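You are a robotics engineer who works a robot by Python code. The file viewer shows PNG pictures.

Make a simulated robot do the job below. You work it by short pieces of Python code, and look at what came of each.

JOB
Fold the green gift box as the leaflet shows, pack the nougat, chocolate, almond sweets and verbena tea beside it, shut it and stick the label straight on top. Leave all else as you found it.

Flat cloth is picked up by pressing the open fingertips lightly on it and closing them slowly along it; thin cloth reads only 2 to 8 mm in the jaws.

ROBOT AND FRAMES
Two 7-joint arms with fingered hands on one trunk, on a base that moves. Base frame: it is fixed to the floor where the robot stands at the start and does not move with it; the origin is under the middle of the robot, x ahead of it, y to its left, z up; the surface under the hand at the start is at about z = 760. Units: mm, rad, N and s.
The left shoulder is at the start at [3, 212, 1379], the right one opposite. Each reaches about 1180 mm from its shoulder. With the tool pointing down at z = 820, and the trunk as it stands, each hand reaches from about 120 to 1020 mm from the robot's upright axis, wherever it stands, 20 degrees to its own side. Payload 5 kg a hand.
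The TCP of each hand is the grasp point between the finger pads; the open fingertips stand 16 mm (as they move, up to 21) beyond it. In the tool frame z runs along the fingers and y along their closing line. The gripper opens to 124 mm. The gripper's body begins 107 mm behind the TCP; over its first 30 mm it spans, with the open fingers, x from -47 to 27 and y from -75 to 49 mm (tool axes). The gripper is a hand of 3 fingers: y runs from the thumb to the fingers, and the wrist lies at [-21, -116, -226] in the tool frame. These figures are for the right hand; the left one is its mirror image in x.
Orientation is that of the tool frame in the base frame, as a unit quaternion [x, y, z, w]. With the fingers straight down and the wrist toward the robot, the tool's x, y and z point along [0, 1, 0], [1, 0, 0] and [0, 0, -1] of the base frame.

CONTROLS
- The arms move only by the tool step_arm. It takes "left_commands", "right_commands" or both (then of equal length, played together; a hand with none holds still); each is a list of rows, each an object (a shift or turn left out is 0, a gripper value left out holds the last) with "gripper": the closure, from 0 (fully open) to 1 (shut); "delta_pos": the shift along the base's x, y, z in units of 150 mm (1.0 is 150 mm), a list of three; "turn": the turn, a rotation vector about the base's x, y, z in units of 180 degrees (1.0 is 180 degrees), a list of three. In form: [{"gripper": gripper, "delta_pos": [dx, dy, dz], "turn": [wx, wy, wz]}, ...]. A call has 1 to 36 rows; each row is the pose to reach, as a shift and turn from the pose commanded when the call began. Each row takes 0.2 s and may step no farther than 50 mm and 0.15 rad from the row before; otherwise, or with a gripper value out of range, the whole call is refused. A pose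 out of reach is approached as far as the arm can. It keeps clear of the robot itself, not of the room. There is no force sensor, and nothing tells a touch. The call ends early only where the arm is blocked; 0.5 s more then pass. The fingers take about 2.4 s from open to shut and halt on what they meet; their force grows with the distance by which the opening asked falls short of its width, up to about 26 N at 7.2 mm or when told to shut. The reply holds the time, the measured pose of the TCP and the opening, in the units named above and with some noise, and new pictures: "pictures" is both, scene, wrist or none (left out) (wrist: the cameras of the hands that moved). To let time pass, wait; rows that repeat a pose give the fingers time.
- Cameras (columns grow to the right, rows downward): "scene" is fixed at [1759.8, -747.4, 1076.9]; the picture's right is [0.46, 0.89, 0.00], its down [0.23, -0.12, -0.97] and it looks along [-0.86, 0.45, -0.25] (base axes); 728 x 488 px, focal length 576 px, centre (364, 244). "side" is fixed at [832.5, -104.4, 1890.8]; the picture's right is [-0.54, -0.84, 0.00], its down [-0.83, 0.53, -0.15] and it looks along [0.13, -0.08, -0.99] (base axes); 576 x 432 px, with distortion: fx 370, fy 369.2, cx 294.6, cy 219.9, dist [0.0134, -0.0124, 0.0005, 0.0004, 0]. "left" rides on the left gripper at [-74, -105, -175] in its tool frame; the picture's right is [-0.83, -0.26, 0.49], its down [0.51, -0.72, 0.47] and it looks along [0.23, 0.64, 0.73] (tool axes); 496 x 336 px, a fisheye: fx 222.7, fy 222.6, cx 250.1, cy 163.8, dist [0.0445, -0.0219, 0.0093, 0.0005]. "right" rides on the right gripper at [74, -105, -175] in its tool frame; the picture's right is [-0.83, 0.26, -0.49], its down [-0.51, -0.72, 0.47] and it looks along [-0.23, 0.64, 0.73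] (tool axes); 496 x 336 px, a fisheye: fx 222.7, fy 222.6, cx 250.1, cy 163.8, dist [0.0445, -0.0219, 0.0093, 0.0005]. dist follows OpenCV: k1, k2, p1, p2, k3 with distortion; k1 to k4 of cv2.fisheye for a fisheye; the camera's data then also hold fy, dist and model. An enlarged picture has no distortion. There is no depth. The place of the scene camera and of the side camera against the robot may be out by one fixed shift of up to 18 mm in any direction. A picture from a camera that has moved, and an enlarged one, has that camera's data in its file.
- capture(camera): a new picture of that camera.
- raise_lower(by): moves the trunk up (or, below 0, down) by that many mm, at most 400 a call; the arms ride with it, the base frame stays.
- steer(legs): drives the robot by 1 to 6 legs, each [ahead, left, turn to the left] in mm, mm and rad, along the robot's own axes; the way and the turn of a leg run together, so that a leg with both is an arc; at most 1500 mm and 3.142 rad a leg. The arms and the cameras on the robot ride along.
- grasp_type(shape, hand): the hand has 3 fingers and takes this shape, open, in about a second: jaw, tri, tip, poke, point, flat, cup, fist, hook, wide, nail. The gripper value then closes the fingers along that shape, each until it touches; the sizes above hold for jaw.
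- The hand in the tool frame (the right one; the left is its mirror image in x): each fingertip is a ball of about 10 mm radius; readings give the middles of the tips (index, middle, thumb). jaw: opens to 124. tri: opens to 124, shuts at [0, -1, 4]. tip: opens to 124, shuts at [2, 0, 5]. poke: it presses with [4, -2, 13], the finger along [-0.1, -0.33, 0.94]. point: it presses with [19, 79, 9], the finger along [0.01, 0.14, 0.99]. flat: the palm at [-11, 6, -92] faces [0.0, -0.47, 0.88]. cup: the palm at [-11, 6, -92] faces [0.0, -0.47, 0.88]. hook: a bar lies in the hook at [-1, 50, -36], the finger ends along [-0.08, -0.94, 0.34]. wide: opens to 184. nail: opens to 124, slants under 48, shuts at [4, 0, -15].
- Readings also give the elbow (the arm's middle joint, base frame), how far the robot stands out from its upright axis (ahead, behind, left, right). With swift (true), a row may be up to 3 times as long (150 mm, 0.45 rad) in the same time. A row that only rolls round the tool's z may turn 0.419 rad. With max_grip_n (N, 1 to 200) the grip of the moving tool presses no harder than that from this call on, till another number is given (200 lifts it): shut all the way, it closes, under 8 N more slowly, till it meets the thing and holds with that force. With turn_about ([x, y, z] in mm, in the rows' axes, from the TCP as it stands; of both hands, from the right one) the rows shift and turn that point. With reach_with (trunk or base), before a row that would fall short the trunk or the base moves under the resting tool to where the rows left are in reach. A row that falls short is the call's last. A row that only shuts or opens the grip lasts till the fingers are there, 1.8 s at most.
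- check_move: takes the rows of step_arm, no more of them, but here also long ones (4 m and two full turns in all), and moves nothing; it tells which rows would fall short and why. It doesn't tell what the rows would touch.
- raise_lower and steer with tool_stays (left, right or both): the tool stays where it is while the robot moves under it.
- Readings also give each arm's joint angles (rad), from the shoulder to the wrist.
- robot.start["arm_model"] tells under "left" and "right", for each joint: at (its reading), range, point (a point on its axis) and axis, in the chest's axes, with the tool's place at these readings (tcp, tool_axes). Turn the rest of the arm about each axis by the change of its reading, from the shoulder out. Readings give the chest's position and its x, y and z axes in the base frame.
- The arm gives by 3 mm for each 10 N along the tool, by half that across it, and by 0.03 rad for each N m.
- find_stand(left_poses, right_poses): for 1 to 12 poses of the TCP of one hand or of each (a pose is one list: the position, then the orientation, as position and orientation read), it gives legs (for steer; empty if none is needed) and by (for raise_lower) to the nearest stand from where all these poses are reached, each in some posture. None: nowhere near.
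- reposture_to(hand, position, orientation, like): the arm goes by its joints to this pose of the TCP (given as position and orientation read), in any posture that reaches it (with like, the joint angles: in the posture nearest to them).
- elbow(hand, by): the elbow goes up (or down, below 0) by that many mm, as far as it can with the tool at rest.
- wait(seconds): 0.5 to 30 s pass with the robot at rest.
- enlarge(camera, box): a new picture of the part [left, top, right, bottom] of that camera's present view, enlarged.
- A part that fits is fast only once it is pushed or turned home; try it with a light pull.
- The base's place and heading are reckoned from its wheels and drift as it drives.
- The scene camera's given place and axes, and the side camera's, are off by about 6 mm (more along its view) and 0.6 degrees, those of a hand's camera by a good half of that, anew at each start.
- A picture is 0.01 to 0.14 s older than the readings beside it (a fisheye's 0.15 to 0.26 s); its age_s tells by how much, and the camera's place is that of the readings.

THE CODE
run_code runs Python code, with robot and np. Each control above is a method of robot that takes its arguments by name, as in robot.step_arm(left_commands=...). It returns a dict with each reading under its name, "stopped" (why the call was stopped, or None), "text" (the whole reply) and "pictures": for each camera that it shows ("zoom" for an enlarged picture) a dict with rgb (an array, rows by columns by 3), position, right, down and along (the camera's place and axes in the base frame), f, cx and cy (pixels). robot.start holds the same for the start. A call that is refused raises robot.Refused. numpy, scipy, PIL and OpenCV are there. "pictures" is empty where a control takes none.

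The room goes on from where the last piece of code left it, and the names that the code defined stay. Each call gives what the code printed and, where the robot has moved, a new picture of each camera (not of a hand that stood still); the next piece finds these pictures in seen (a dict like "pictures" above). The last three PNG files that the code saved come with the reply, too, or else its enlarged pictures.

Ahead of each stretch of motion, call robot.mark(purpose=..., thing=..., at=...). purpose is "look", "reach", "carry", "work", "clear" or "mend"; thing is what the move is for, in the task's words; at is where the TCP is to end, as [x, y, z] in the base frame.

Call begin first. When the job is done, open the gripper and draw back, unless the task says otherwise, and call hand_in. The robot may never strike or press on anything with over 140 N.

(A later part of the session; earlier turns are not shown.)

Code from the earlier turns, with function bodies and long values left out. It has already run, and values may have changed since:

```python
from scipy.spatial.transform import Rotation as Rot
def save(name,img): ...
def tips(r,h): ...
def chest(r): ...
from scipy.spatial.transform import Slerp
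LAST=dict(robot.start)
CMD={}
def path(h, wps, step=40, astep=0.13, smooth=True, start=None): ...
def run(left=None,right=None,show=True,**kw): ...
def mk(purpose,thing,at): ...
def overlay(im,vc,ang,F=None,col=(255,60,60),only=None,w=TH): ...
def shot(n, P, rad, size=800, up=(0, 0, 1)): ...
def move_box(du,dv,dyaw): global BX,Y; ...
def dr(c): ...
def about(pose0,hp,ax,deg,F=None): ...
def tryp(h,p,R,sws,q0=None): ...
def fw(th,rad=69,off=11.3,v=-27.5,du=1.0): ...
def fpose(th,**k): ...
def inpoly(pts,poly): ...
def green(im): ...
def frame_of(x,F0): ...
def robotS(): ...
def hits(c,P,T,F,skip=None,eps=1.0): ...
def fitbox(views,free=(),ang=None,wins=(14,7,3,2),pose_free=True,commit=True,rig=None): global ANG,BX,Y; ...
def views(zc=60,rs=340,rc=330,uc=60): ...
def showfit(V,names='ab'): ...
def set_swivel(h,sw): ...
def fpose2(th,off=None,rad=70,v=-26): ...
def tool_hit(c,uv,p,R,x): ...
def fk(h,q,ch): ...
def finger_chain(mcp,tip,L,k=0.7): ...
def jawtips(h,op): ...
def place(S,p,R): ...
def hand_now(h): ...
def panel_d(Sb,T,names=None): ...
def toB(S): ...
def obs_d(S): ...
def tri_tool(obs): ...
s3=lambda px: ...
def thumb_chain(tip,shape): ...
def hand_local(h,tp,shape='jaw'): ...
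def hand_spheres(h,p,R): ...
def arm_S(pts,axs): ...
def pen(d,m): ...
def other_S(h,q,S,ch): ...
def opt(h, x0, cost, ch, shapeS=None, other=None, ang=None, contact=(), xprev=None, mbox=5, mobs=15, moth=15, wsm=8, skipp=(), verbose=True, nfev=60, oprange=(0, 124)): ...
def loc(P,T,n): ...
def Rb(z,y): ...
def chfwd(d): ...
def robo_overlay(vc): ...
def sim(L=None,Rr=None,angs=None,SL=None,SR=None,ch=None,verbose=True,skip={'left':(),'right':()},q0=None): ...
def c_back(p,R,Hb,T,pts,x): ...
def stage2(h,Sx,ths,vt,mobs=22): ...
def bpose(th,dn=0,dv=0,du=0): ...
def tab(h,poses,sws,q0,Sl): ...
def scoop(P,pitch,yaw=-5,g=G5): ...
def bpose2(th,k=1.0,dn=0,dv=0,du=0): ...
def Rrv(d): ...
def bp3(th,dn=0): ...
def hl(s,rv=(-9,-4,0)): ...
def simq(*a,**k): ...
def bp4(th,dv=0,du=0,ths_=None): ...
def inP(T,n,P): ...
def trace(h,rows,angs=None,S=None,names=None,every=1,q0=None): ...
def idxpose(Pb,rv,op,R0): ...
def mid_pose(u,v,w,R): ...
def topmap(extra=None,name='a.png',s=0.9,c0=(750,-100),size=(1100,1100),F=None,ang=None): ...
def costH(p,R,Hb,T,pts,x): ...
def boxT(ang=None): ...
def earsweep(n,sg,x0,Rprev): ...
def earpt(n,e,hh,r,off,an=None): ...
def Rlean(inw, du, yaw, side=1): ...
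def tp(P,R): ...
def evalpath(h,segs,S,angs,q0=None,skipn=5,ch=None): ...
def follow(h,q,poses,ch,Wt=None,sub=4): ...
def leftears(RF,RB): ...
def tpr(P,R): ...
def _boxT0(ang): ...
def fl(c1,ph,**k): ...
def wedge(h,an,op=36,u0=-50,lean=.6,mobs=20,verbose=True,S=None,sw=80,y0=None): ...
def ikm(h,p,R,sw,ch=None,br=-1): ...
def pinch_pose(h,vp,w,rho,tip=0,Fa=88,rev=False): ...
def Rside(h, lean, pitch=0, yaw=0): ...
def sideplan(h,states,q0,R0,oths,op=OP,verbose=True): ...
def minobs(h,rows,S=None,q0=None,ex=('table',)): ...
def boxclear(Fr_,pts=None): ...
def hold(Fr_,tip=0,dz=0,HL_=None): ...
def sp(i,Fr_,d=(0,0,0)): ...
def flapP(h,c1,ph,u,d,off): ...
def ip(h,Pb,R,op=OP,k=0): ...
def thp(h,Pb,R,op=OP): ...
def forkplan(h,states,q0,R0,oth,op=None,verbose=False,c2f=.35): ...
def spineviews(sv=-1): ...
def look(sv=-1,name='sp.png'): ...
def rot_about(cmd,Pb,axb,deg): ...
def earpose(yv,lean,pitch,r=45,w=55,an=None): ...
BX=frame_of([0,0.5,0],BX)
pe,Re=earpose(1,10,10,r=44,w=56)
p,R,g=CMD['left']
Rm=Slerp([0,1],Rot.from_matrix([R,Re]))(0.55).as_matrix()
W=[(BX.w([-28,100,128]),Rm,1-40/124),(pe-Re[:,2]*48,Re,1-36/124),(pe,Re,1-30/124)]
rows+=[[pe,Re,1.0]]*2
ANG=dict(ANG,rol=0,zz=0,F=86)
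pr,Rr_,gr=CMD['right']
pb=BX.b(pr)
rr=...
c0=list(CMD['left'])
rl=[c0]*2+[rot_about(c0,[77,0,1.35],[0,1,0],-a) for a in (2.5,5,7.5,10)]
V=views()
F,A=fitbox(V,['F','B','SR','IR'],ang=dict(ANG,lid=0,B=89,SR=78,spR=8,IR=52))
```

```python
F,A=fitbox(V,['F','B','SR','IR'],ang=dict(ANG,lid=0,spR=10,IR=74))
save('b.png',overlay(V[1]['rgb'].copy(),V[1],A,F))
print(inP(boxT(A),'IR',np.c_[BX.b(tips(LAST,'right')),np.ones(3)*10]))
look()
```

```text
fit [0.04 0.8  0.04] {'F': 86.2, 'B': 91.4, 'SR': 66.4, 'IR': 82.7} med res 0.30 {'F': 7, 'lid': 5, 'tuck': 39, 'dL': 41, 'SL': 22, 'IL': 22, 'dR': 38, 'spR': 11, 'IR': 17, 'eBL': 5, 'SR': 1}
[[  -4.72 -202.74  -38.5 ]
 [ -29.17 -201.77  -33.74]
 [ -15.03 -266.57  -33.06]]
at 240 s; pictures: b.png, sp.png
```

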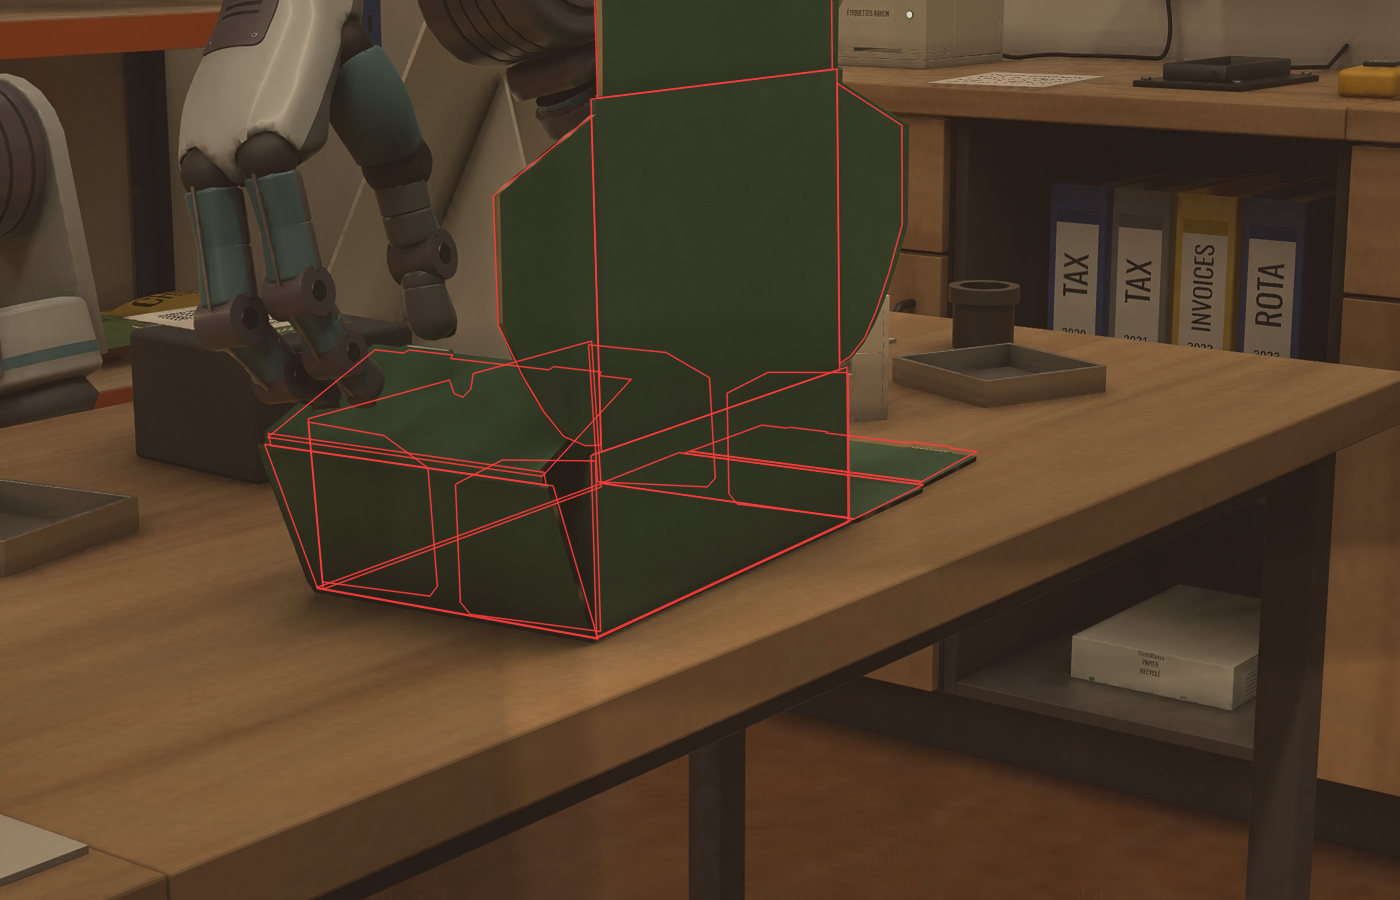

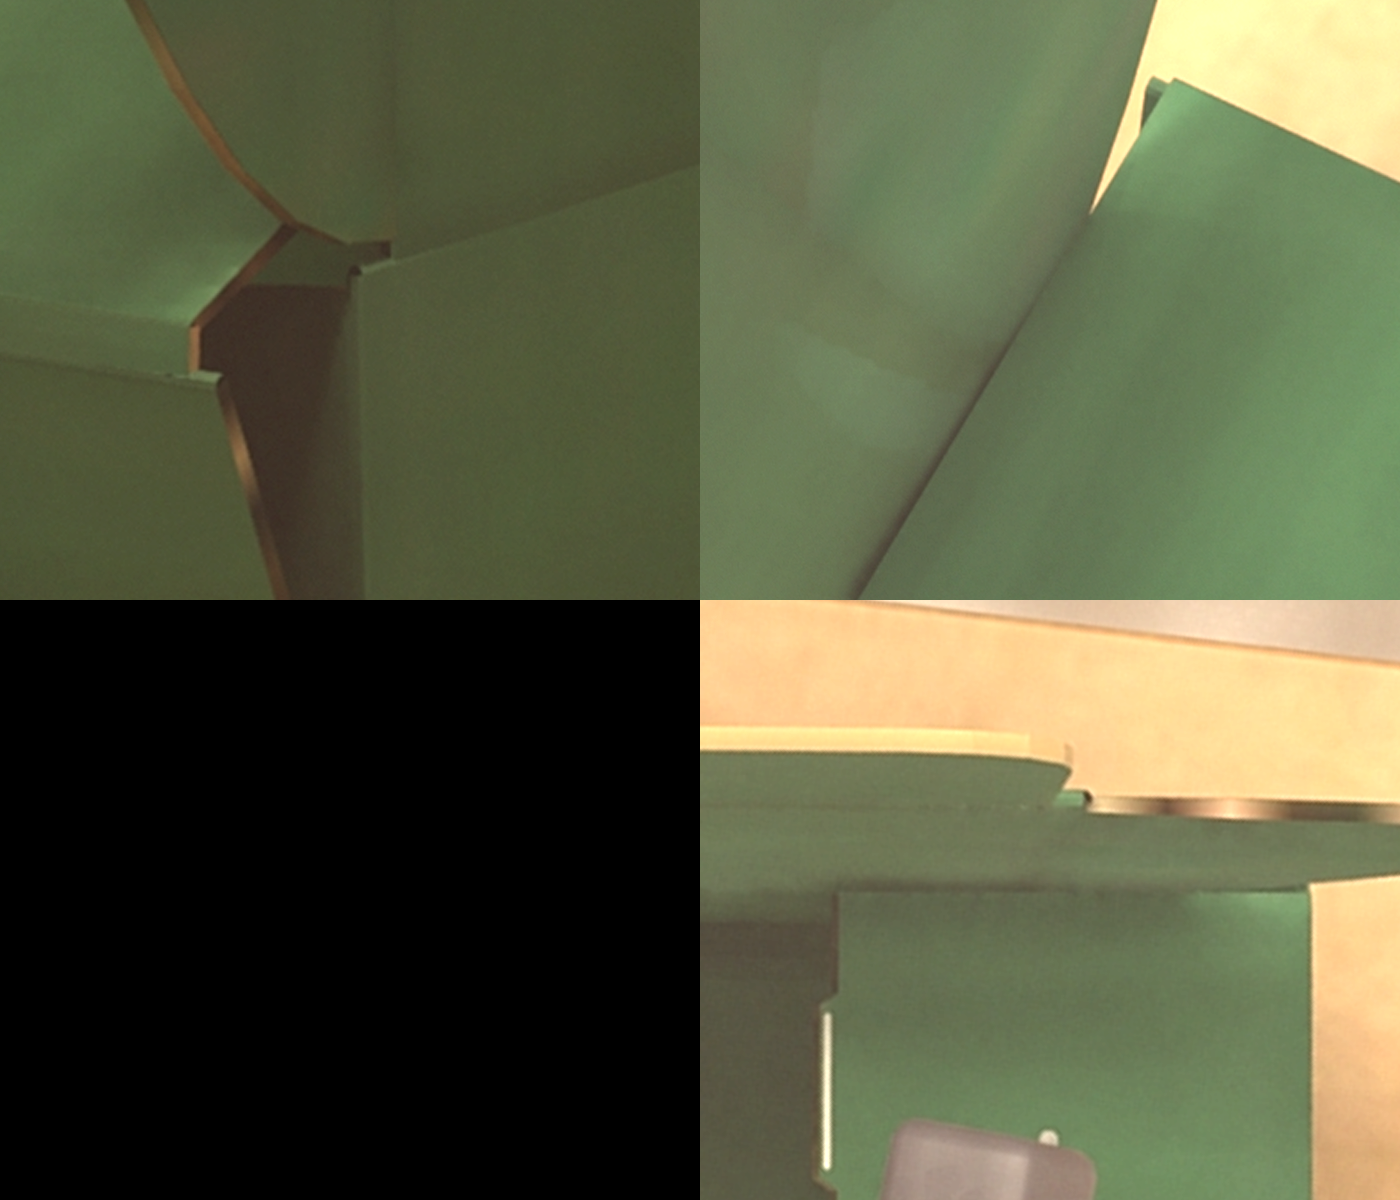

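```python
ANG=dict(ANG,B=89,spR=25,IR=68,SR=65)
ch=chest(LAST)
cL=rot_about(CMD['left'],[77,0,1.35],[0,1,0],2.5)
qL=follow('left',LAST['left_joint angles'],[(cL[0],cL[1])],ch)[0]
oL=other_S('left',qL,hand_local('left',LAST['left_fingertips'],'jaw'),ch)
qR=np.array(LAST['right_joint angles'])
FP=forkplan('right',[(67,93,51,-10,15),(80,102,47,-8,13),(87,120,46,-6,10),(89,135,49,-5,8)],qR,CMD['right'][1],oL,verbose=True,c2f=.3)
```

```text
q [ 0.81  0.71 -1.11  1.95  0.53 -1.83  2.57  0.44] sw 65 | box -1 s16 IR | obs 77 s8 table | oth 39 wrist [-85. -85. 341.]
(67, 93, 51) box th [ -10. -108.  110.] idx [  -2. -169.   93.] mid [ -25. -168.   87.] gap [-3. -1.] z [ 0.24  0.26 -0.94] q6 -1.83 q7 2.57
   q [ 0.71  0.69 -1.13  2.    0.26 -1.75  2.73  0.44] sw 63 | box -1 s16 IR | obs 61 s8 table | oth 22 wrist [-136.  -56.  304.]
(80, 102, 47) box th [ -9. -86.  96.] idx [  -1. -148.   82.] mid [ -22. -145.   71.] gap [1. 1.] z [ 0.47  0.24 -0.85] q6 -1.75 q7 2.73
   q [ 0.53  0.61 -1.01  1.98 -0.03 -1.7   2.75  0.44] sw 53 | box -1 s16 IR | obs 39 s8 table | oth 22 wrist [-163.  -37.  261.]
(87, 120, 46) box th [ -7. -76.  77.] idx [  -0. -139.   64.] mid [ -19. -135.   49.] gap [3. 0.] z [ 0.61  0.2  -0.77] q6 -1.70 q7 2.75
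   q [ 0.44  0.57 -0.97  1.95 -0.18 -1.66  2.75  0.44] sw 49 | box -1 s16 IR | obs 25 s8 table | oth 22 wrist [-173.  -28.  233.]
(89, 135, 49) box th [ -6. -76.  61.] idx [   0. -139.   51.] mid [ -17. -135.   35.] gap [5. 2.] z [ 0.67  0.16 -0.73] q6 -1.66 q7 2.75
at 240 s; pictures: none, as the robot has not moved
```

```python
for dl in (14,20):
    cL2=rot_about(cL,BX.b(cL[0])+[0,0,-4],[1,0,0],-dl)
    qL=follow('left',LAST['left_joint angles'],[(cL2[0],cL2[1])],ch)[0]
    oL=other_S('left',qL,hand_local('left',LAST['left_fingertips'],'jaw'),ch)
    print(dl,BX.R.T@cL2[1][:,2],'obs',obs_d(oL[:13]).min(),obs_d(oL[:15]).min())
    FP=forkplan('right',[(67,93,51,-10,15),(80,102,47,-8,13),(87,120,46,-6,10),(89,135,49,-5,8)],qR,CMD['right'][1],oL,verbose=True,c2f=.3)
    for op,st in((30,(90,150,52,-5,6)),(18,(90,165,52,-5,5)),(8,(90,178,52,-5,4))):
        q_=follow('right',qR,[(a[0],a[1]) for a in FP],ch)[-1]
        FP+=forkplan('right',[st],q_,FP[-1][1],oL,op=op,verbose=True,c2f=.3)
```

```text
14 [ 0.3  -0.39 -0.87] obs 125.34041029617802 125.34041029617802
   q [ 0.81  0.71 -1.11  1.95  0.53 -1.83  2.57  0.44] sw 65 | box -1 s16 IR | obs 77 s8 table | oth 89 wrist [-85. -85. 341.]
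(67, 93, 51) box th [ -10. -108.  110.] idx [  -2. -169.   93.] mid [ -25. -168.   87.] gap [-3. -1.] z [ 0.24  0.26 -0.94] q6 -1.83 q7 2.57
   q [ 0.83  0.66 -1.17  1.92  0.5  -1.85  2.61  0.44] sw 65 | box -1 s16 IR | obs 66 s8 table | oth 57 wrist [-84. -55. 327.]
(80, 102, 47) box th [ -8. -86.  96.] idx [   0. -148.   82.] mid [ -23. -147.   76.] gap [1. 1.] z [ 0.24  0.23 -0.94] q6 -1.85 q7 2.61
   q [ 0.88  0.63 -1.26  1.88  0.47 -1.85  2.67  0.44] sw 67 | box -1 s16 IR | obs 49 s8 table | oth 35 wrist [-85. -33. 304.]
(87, 120, 46) box th [ -6. -76.  77.] idx [   2. -139.   66.] mid [ -21. -138.   59.] gap [3. 3.] z [ 0.26  0.18 -0.95] q6 -1.85 q7 2.67
   q [ 0.89  0.62 -1.31  1.85  0.45 -1.85  2.68  0.44] sw 68 | box -1 s16 IR | obs 36 s8 table | oth 27 wrist [-85. -24. 286.]
(89, 135, 49) box th [ -5. -76.  61.] idx [   3. -139.   52.] mid [ -20. -138.   46.] gap [5. 5.] z [ 0.26  0.14 -0.96] q6 -1.85 q7 2.68
   q [ 0.93  0.6  -1.39  1.82  0.45 -1.85  2.66  0.3 ] sw 71 | box -3 s8 eFR | obs 27 s8 table | oth 22 wrist [-87. -14. 271.]
(90, 150, 52) box th [ -9. -82.  47.] idx [   1. -130.   43.] mid [ -22. -132.   37.] gap [-2. -1.] z [ 0.23  0.1  -0.97] q6 -1.85 q7 2.66
   q [ 0.98  0.6  -1.45  1.78  0.52 -1.85  2.66  0.18] sw 74 | box -3 s8 eFR | obs 20 s8 table | oth 22 wrist [-75. -14. 265.]
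(90, 165, 52) box th [-10. -93.  38.] idx [  -0. -130.   35.] mid [ -24. -131.   30.] gap [-3. -1.] z [ 0.17  0.08 -0.98] q6 -1.85 q7 2.66
   q [ 0.99  0.59 -1.46  1.76  0.54 -1.85  2.64  0.08] sw 75 | box -3 s8 eFR | obs 16 s8 table | oth 26 wrist [-66. -17. 260.]
(90, 178, 52) box th [  -8. -103.   32.] idx [   1. -130.   30.] mid [ -23. -132.   26.] gap [-2. -1.] z [ 0.14  0.07 -0.99] q6 -1.85 q7 2.64
20 [ 0.3  -0.48 -0.82] obs 119.05784887422612 119.05784887422612
   q [ 0.81  0.71 -1.11  1.95  0.53 -1.83  2.57  0.44] sw 65 | box -1 s16 IR | obs 77 s8 table | oth 113 wrist [-85. -85. 341.]
(67, 93, 51) box th [ -10. -108.  110.] idx [  -2. -169.   93.] mid [ -25. -168.   87.] gap [-3. -1.] z [ 0.24  0.26 -0.94] q6 -1.83 q7 2.57
   q [ 0.83  0.66 -1.17  1.92  0.5  -1.85  2.61  0.44] sw 65 | box -1 s16 IR | obs 66 s8 table | oth 81 wrist [-84. -55. 327.]
(80, 102, 47) box th [ -8. -86.  96.] idx [   0. -148.   82.] mid [ -23. -147.   76.] gap [1. 1.] z [ 0.24  0.23 -0.94] q6 -1.85 q7 2.61
   q [ 0.88  0.63 -1.26  1.88  0.47 -1.85  2.67  0.44] sw 67 | box -1 s16 IR | obs 49 s8 table | oth 59 wrist [-85. -33. 304.]
(87, 120, 46) box th [ -6. -76.  77.] idx [   2. -139.   66.] mid [ -21. -138.   59.] gap [3. 3.] z [ 0.26  0.18 -0.95] q6 -1.85 q7 2.67
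   q [ 0.89  0.62 -1.31  1.85  0.45 -1.85  2.68  0.44] sw 68 | box -1 s16 IR | obs 36 s8 table | oth 51 wrist [-85. -24. 286.]
(89, 135, 49) box th [ -5. -76.  61.] idx [   3. -139.   52.] mid [ -20. -138.   46.] gap [5. 5.] z [ 0.26  0.14 -0.96] q6 -1.85 q7 2.68
   q [ 0.98  0.6  -1.43  1.8   0.53 -1.85  2.66  0.3 ] sw 74 | box -3 s8 eFR | obs 27 s8 table | oth 43 wrist [-75. -14. 275.]
(90, 150, 52) box th [ -9. -82.  47.] idx [   1. -130.   42.] mid [ -22. -132.   37.] gap [-2. -1.] z [ 0.18  0.1  -0.98] q6 -1.85 q7 2.66
   q [ 0.94  0.6  -1.3   1.71  0.6  -1.76  2.02  0.18] sw 70 | box -10 s0 SR | obs 17 s0 table | oth 68 wrist [-30. -48. 282.]
(90, 165, 52) box th [-10. -90.  37.] idx [  13. -120.   27.] mid [  -8. -131.   28.] gap [-13.  -2.] z [-0.18  0.15 -0.97] q6 -1.76 q7 2.02
   q [ 0.96  0.61 -1.33  1.7   0.68 -1.75  1.99  0.08] sw 72 | box -10 s0 SR | obs 12 s0 table | oth 76 wrist [-25. -57. 279.]
(90, 178, 52) box th [ -20. -100.   32.] idx [  -2. -120.   22.] mid [ -23. -131.   25.] gap [-13.  -1.] z [-0.25  0.16 -0.96] q6 -1.75 q7 1.99
at 240 s; pictures: none, as the robot has not moved
```

```python
cL2=rot_about(cL,BX.b(cL[0])+[0,0,-4],[1,0,0],-18)
qL=follow('left',LAST['left_joint angles'],[(cL2[0],cL2[1])],ch)[0]
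oL=other_S('left',qL,hand_local('left',LAST['left_fingertips'],'jaw'),ch)
FP=forkplan('right',[(67,93,51,-10,15),(80,102,47,-8,13),(87,120,46,-6,10),(89,135,49,-5,8)],qR,CMD['right'][1],oL,c2f=.3)
rl=path('left',[cL2],astep=0.08)
rr=path('right',FP[:3],step=8)
sim(rl,rr)
mk('work','right side wall',rr[-1][0])
r=run(left=rl,right=rr)
look()
V=views()
F,A=fitbox(V,['F','B','SR','IR'],ang=dict(ANG,lid=0,B=89,SR=87,spR=35,IR=82))
```

```text
(67, 93, 51) box th [ -10. -108.  110.] idx [  -2. -169.   93.] mid [ -25. -168.   87.] gap [-3. -1.] z [ 0.24  0.26 -0.94] q6 -1.83 q7 2.57
(80, 102, 47) box th [ -8. -86.  96.] idx [   0. -148.   82.] mid [ -23. -147.   76.] gap [1. 1.] z [ 0.24  0.23 -0.94] q6 -1.85 q7 2.61
(87, 120, 46) box th [ -6. -76.  77.] idx [   2. -139.   66.] mid [ -21. -138.   59.] gap [3. 3.] z [ 0.26  0.18 -0.95] q6 -1.85 q7 2.67
(89, 135, 49) box th [ -5. -76.  61.] idx [   3. -139.   52.] mid [ -20. -138.   46.] gap [5. 5.] z [ 0.26  0.14 -0.96] q6 -1.85 q7 2.68
left obs (56, 0, 8, 'table') box (-5, 3, 17, 'eBL') ikerr 0.0 lim 0.35 |q6|min 1.16 sw end 112 q [ 1.58  0.53 -2.18  1.85 -2.19  1.16  0.24]
right obs (69, 8, 8, 'table') box (-11, 4, 8, 'spR') ikerr 0.0 lim 0.13 |q6|min 1.82 sw end 64 q [ 0.82  0.62 -1.19  1.88  0.42 -1.87  2.61]
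between 50 at 8 of 9
left jaw tcp(box) [ 34.35 122.76  57.4 ] err [ 2.74  0.92 -1.78] [ 0.87 -0.29  0.19] open 0.8 sw 112 (120, 'lcup')
    tips(tool) [[-6.9, 7.5, 4.5], [15.3, 8.9, 4.6], [-1.2, -11.2, 2.8]] box [[42.6, 128.1, 52.3], [21.6, 127.2, 45.0], [35.8, 111.6, 60.4]] q [1.574, 0.525, -2.175, 1.84, -2.19, 1.178, 0.244]
right jaw tcp(box) [  -5.66 -108.56   74.6 ] err [ 1.09 -0.48  0.99] [ 0.29 -0.31  0.26] open 43.3 sw 64 (171, 'div')
    tips(tool) [[8.6, 31.6, 5.3], [-16.3, 31.6, 4.0], [0.0, -32.7, 3.8]] box [[4.2, -139.0, 65.9], [-20.2, -138.2, 60.7], [-4.9, -75.7, 77.1]] q [0.82, 0.623, -1.197, 1.883, 0.426, -1.862, 2.621]
fit [4.05 9.67 1.83] {'F': 88.7, 'B': 90.5, 'SR': 74.4, 'IR': -11.4} med res 0.26 {'F': 11, 'B': 3, 'lid': 4, 'tuck': 35, 'dL': 46, 'SL': 13, 'IL': 18, 'dR': 28, 'SR': 3, 'IR': 9, 'base': 1}
at 242 s; pictures: scene, right, left, side, sp.png
```

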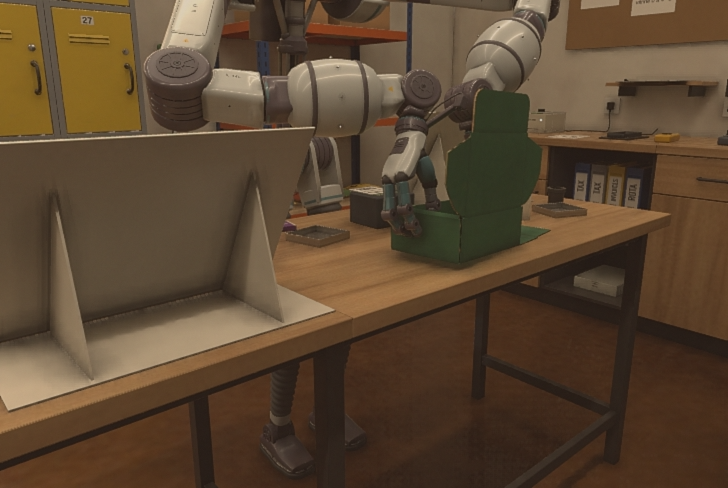

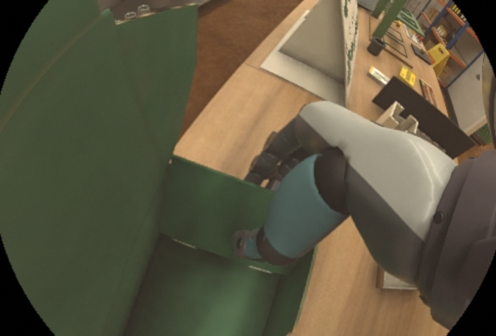

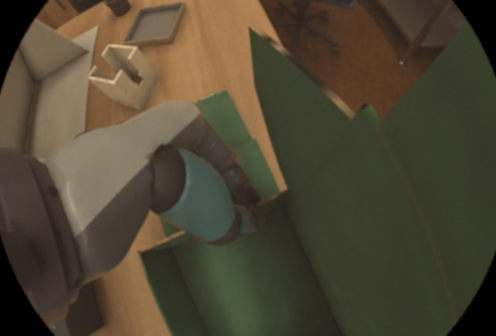

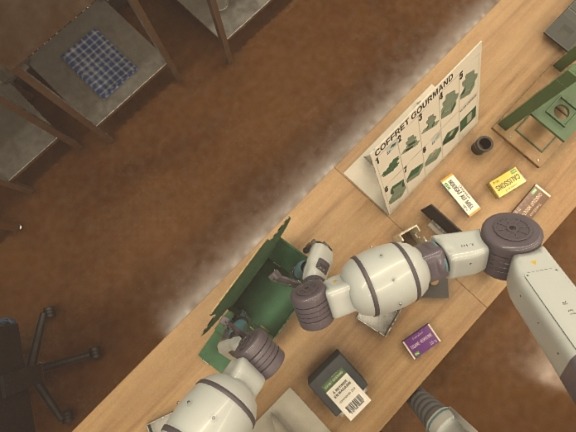

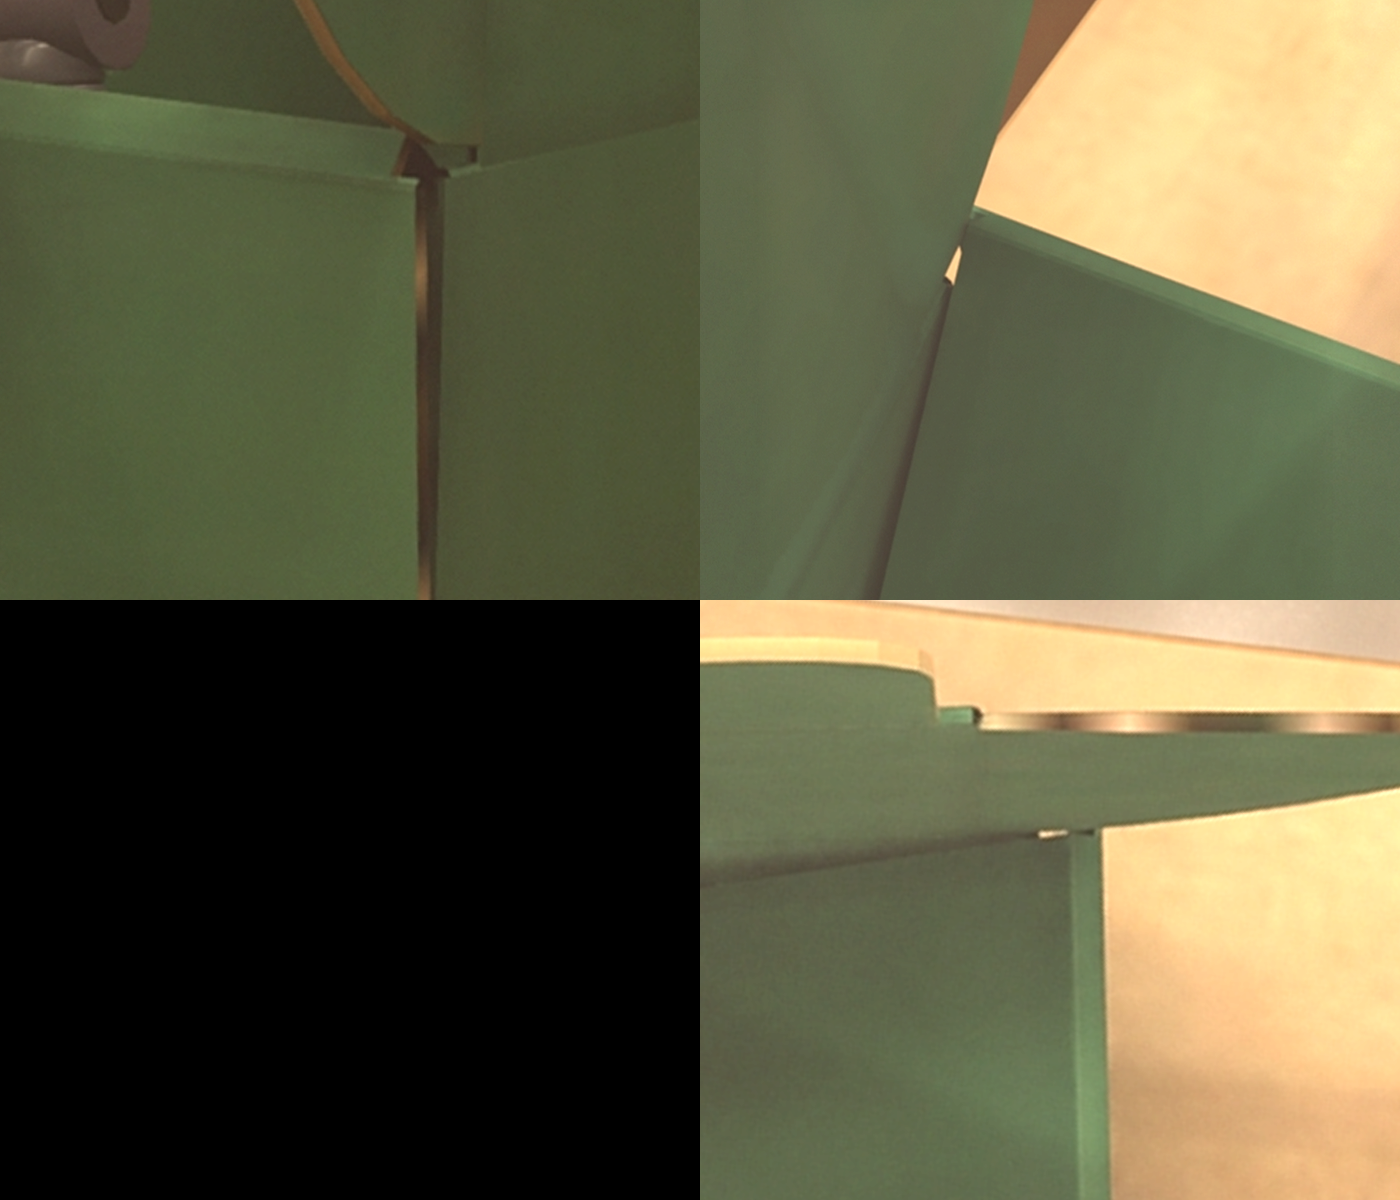

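```python
BX=frame_of([-4.05,-9.67,-1.83],BX)
F,A=fitbox(V,['F','B','SR','IR','rol','zz'],ang=dict(ANG,lid=0,B=89,SR=87,spR=35,IR=90,rol=2.5,zz=5))
save('a.png',overlay(V[0]['rgb'].copy(),V[0],A,F));save('b.png',overlay(V[1]['rgb'].copy(),V[1],A,F))
```

```text
fit [3.42 3.76 1.64] {'F': 89.1, 'B': 90.6, 'SR': 81.0, 'IR': 87.2, 'rol': 2.4, 'zz': 7.6} med res 0.26 {'F': 17, 'B': 2, 'lid': 8, 'tuck': 43, 'dL': 41, 'SL': 12, 'IL': 27, 'dR': 46, 'IR': 12, 'base': 9, 'eBL': 5, 'eBR': 2, 'eFR': 1, 'SR': 10}
at 242 s; pictures: a.png, b.png
```

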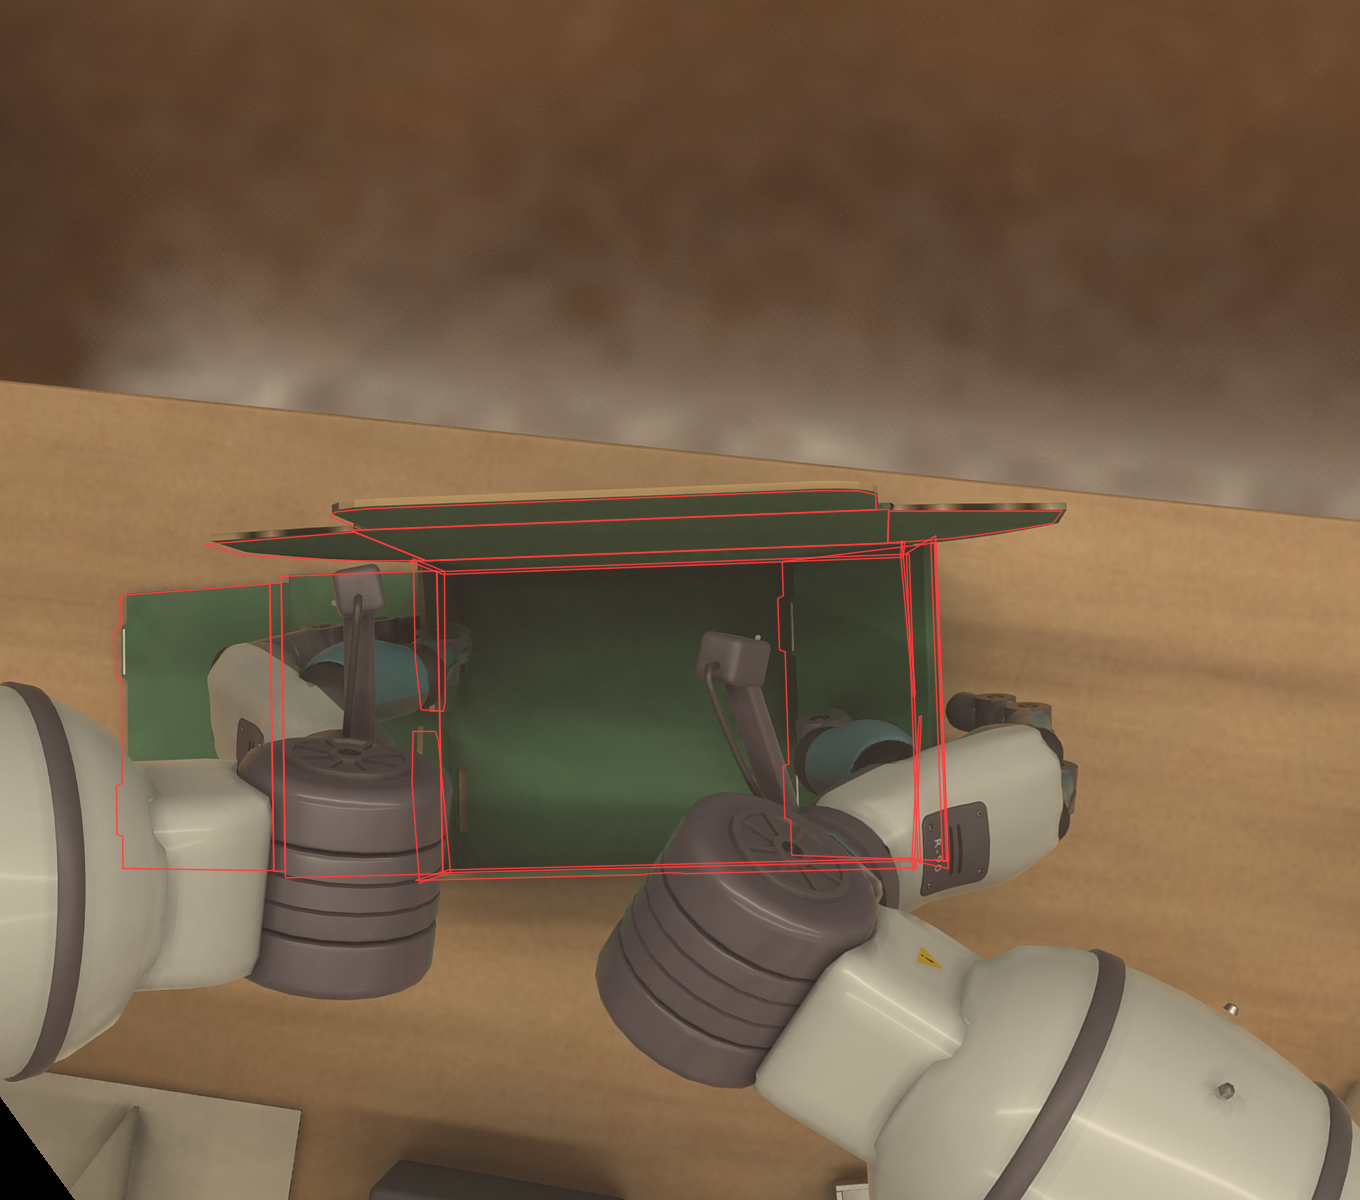

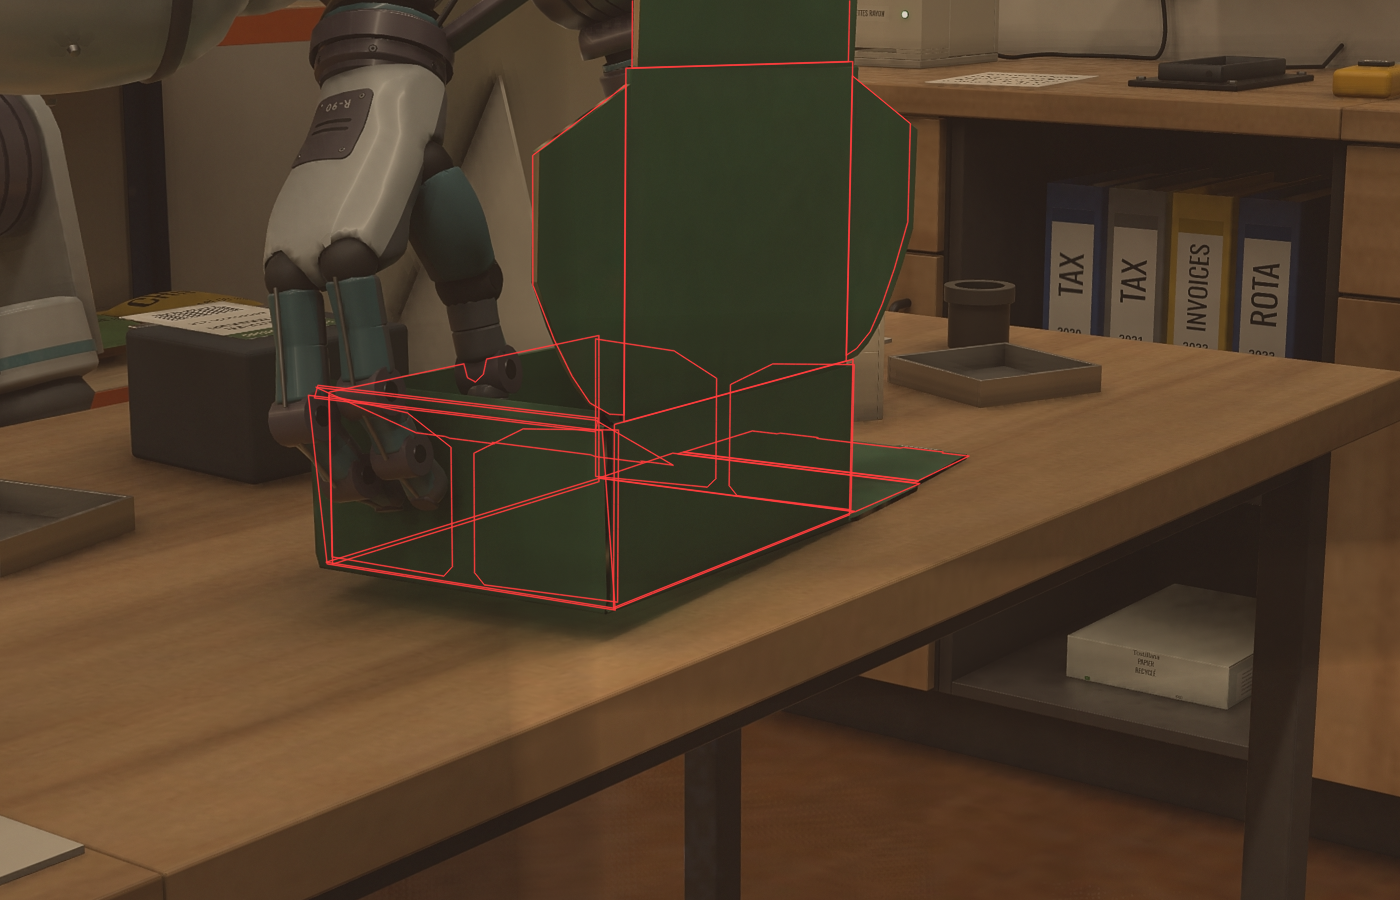

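```python
BX=frame_of([0,-2.5,0],BX);ANG=dict(ANG,rol=0,zz=0,SR=86,B=90,F=88)
cL3=rot_about(CMD['left'],BX.b(CMD['left'][0])+[0,0,-4],[1,0,0],4);cL3[0]=cL3[0]+[0,0,-6]
qL=follow('left',LAST['left_joint angles'],[(cL3[0],cL3[1])],ch)[0]
oL=other_S('left',qL,hand_local('left',LAST['left_fingertips'],'jaw'),ch)
qR=np.array(LAST['right_joint angles'])
FP=forkplan('right',[(88,135,48,-6,9)],qR,CMD['right'][1],oL,c2f=.3,verbose=True)
for op,st in((30,(89,150,49,-6,8)),(19,(90,163,49,-6,7))):
    q_=follow('right',qR,[(a[0],a[1]) for a in FP],ch)[-1]
    FP+=forkplan('right',[st],q_,FP[-1][1],oL,op=op,verbose=True,c2f=.3)
rl=path('left',[cL3],step=3,astep=0.04)
rr=path('right',FP,step=6)
sim(rl,rr)
mk('work','right side wall',rr[-1][0])
r=run(left=rl,right=rr)
look()
V=views()
F,A=fitbox(V,['F','B','SR','rol','zz'],ang=dict(ANG,lid=0,B=89,SR=89,spR=70,IR=90))
```

```text
q [ 0.83  0.61 -1.22  1.84  0.4  -1.84  2.6   0.44] sw 65 | box -1 s16 IR | obs 36 s8 table | oth 32 wrist [-86. -30. 288.]
(88, 135, 48) box th [ -6. -77.  63.] idx [   2. -140.   53.] mid [ -21. -140.   46.] gap [6. 6.] z [ 0.26  0.16 -0.95] q6 -1.84 q7 2.60
   q [ 0.84  0.59 -1.25  1.81  0.41 -1.85  2.57  0.3 ] sw 66 | box -2 s8 eFR | obs 28 s8 table | oth 26 wrist [-79. -24. 278.]
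(89, 150, 49) box th [ -7. -83.  50.] idx [   2. -132.   43.] mid [ -22. -132.   38.] gap [-1. -1.] z [ 0.22  0.14 -0.97] q6 -1.85 q7 2.57
   q [ 0.84  0.59 -1.26  1.8   0.38 -1.85  2.52  0.19] sw 66 | box -3 s8 eFR | obs 23 s8 table | oth 27 wrist [-82. -22. 269.]
(90, 163, 49) box th [-10. -92.  42.] idx [   0. -130.   38.] mid [ -23. -131.   33.] gap [-3. -1.] z [ 0.2   0.11 -0.97] q6 -1.85 q7 2.52
left obs (50, 2, 8, 'table') box (-5, 0, 8, 'eBL') ikerr 0.0 lim 0.38 |q6|min 1.18 sw end 112 q [ 1.57  0.49 -2.18  1.82 -2.17  1.22  0.24]
right obs (43, 5, 8, 'table') box (-13, 5, 18, 'IR') ikerr 0.0 lim 0.15 |q6|min 1.84 sw end 66 q [ 0.85  0.59 -1.27  1.8   0.39 -1.85  2.53]
between 26 at 4 of 6
left jaw tcp(box) [ 33.08 119.13  56.4 ] err [ 1.83 -0.45  3.23] [ 0.71 -0.29 -0.24] open 1.0 sw 113 (124, 'lstand')
    tips(tool) [[-7.5, 5.7, 3.8], [15.3, 8.9, 4.6], [-1.2, -12.4, 4.0]] box [[41.8, 123.2, 53.1], [20.5, 124.9, 44.4], [34.4, 106.2, 58.1]] q [1.578, 0.485, -2.183, 1.819, -2.166, 1.234, 0.232]
right jaw tcp(box) [ -10.49 -113.     43.4 ] err [-0.98 -1.22  0.75] [ 0.35 -0.25 -0.08] open 36.1 sw 66 (159, 'rcup')
    tips(tool) [[9.1, 24.2, 4.6], [-15.8, 25.8, 3.5], [0.3, -25.4, 2.9]] box [[0.8, -136.2, 38.3], [-23.7, -138.8, 34.0], [-11.1, -87.4, 43.3]] q [0.834, 0.597, -1.258, 1.806, 0.38, -1.843, 2.524]
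fit [ 2.52 -1.29  0.9 ] {'F': 88.5, 'B': 91.2, 'SR': 89.1, 'rol': 1.3, 'zz': 3.2} med res 0.36 {'F': 12, 'lid': 4, 'tuck': 41, 'dL': 44, 'SL': 17, 'IL': 31, 'dR': 46, 'SR': 19, 'spR': 12, 'base': 8, 'eBL': 5, 'eBR': 4, 'eFR': 1}
at 245 s; pictures: scene, right, left, side, sp.png
```

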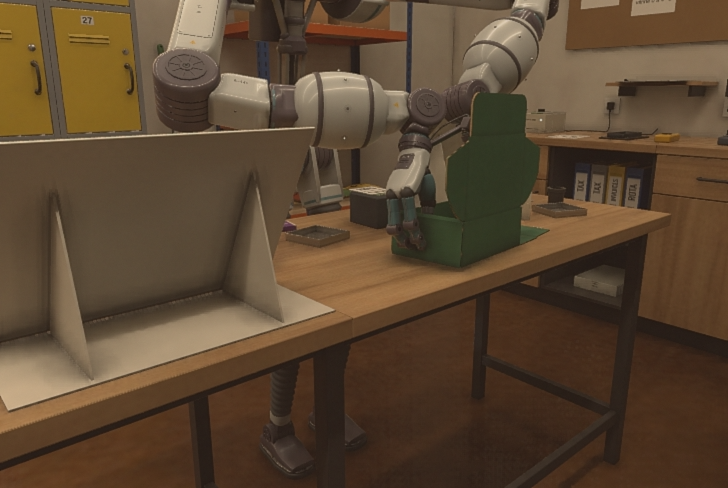

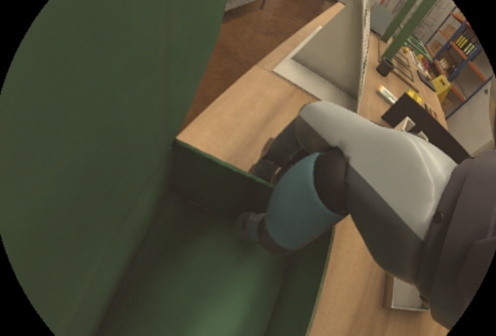

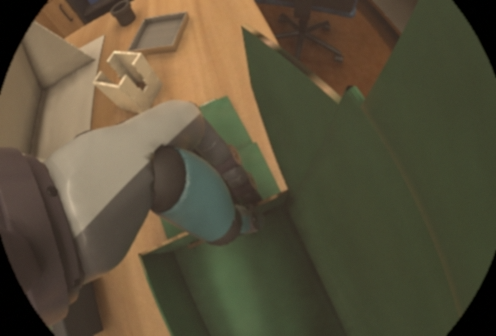

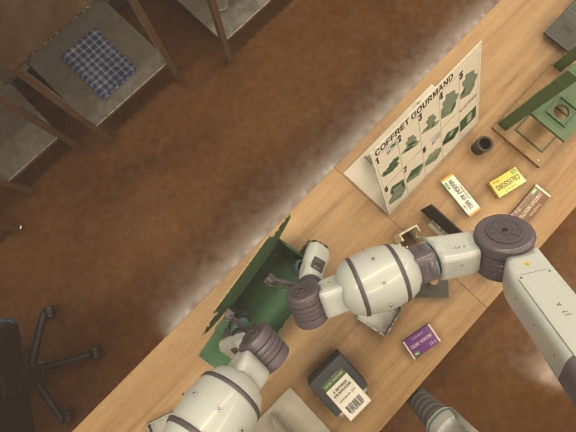

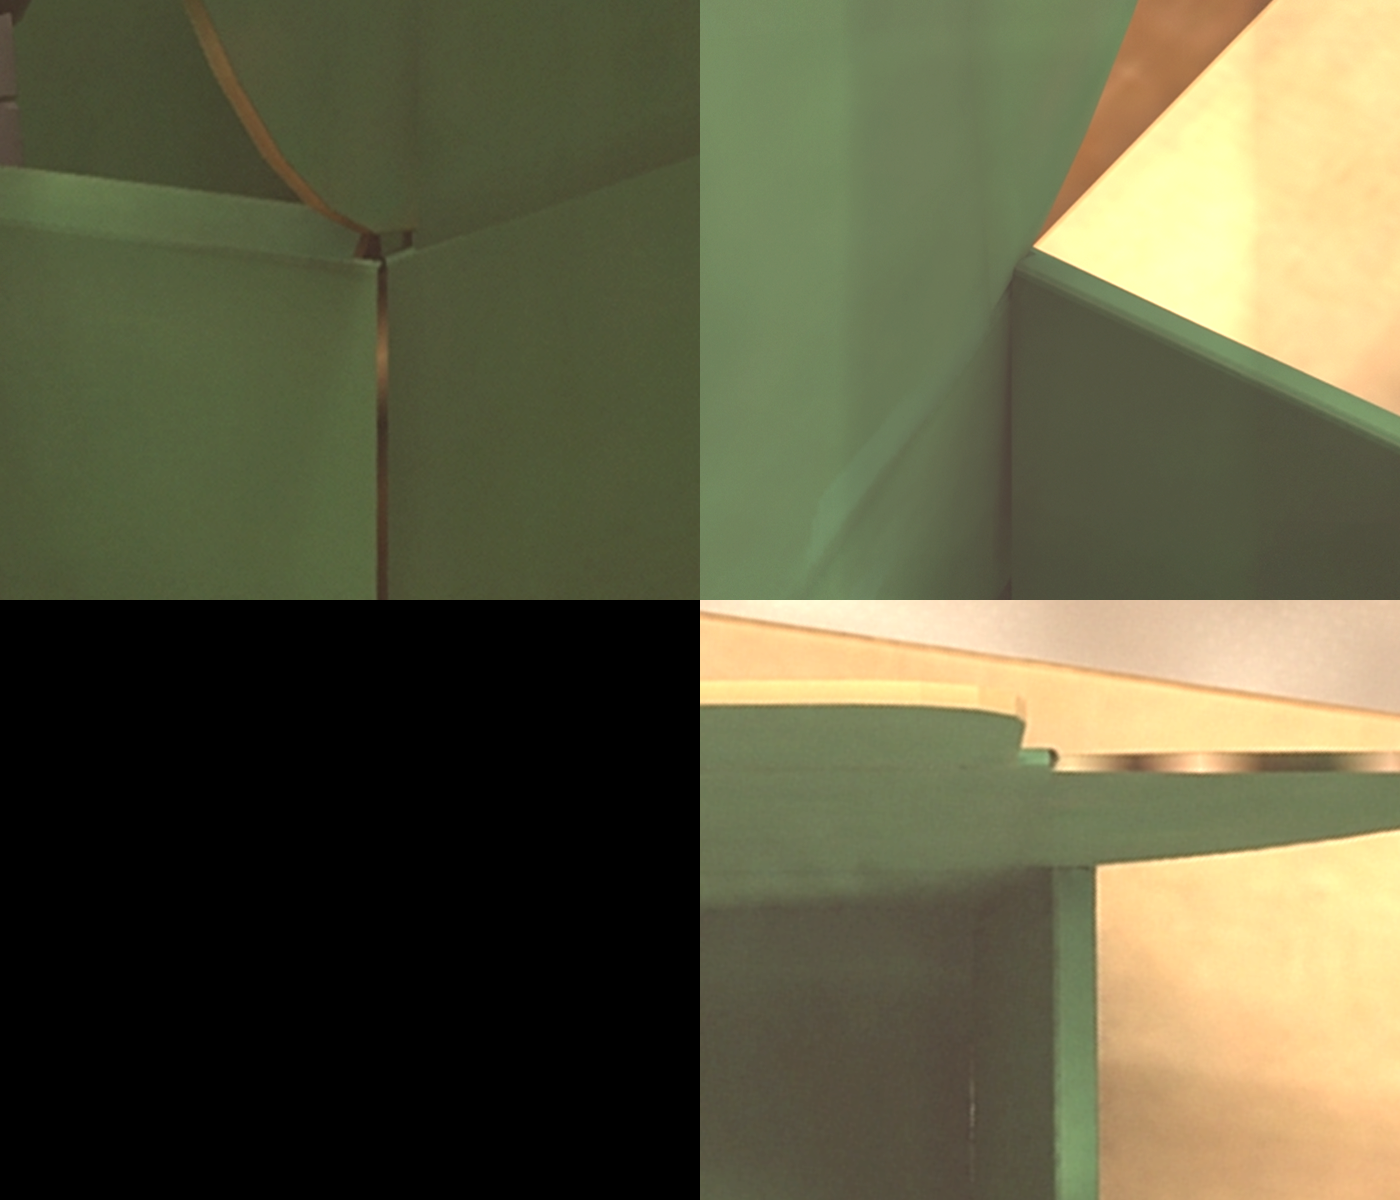

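```python
p,R,g=CMD['right'];pb=BX.b(p);print(pb)
rr=path('right',[(BX.w([pb[0],-115,41]),R,0.92),(BX.w([pb[0],-118,39]),R,1.0)],step=3)
rr+=[rr[-1]]*2
rr+=path('right',[(BX.w([pb[0],-118,32]),R,1.0)],step=3,start=rr[-1])
mk('work','right side wall',rr[-1][0])
r=run(right=rr)
look()
V=views()
F,A=fitbox(V,['F','B','SR','rol','zz'],ang=dict(ANG,lid=0,B=90,SR=90,spR=85,IR=95,rol=0,zz=0))
vr=shot('right',BX.w([35,-115,10]),60,size=(1000,800));save('a.png',np.clip(vr['rgb'].astype(float)*3,0,255).astype(np.uint8))
```

```text
[ -13.76 -110.28   42.65]
left jaw tcp(box) [ 31.95 120.02  56.4 ] err [ 1.32 -0.38  3.23] [ 0.75 -0.09 -0.28] open 0.2 sw 113 (126, 'lcup')
    tips(tool) [[-8.4, 6.2, 3.3], [15.3, 8.9, 4.6], [-1.2, -12.4, 4.0]] box [[41.5, 124.6, 53.6], [19.5, 126.0, 44.4], [33.1, 107.1, 58.0]] q [1.574, 0.483, -2.183, 1.813, -2.161, 1.234, 0.229]
right jaw tcp(box) [ -14.24 -119.48   36.7 ] err [-0.48 -1.48  4.7 ] [ 0.1  -0.44 -0.23] open 11.2 sw 67 (160, 'rcup')
    tips(tool) [[7.7, 11.8, 3.4], [-15.2, 12.0, 2.9], [1.7, -12.0, 2.8]] box [[-5.5, -130.7, 33.8], [-28.0, -131.4, 29.4], [-12.5, -107.2, 35.6]] q [0.833, 0.606, -1.272, 1.791, 0.377, -1.82, 2.527]
fit [-0.14 -2.85 -0.04] {'F': 88.7, 'B': 91.2, 'SR': 90.1, 'rol': 0.8, 'zz': 2.1} med res 0.37 {'F': 12, 'tuck': 41, 'dL': 45, 'SL': 16, 'IL': 34, 'dR': 34, 'SR': 17, 'spR': 12, 'base': 6, 'B': 5, 'lid': 3, 'eBL': 5, 'eBR': 4, 'eFR': 1, 'IR': 3}
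at 247 s; pictures: scene, right, side, sp.png, a.png
```

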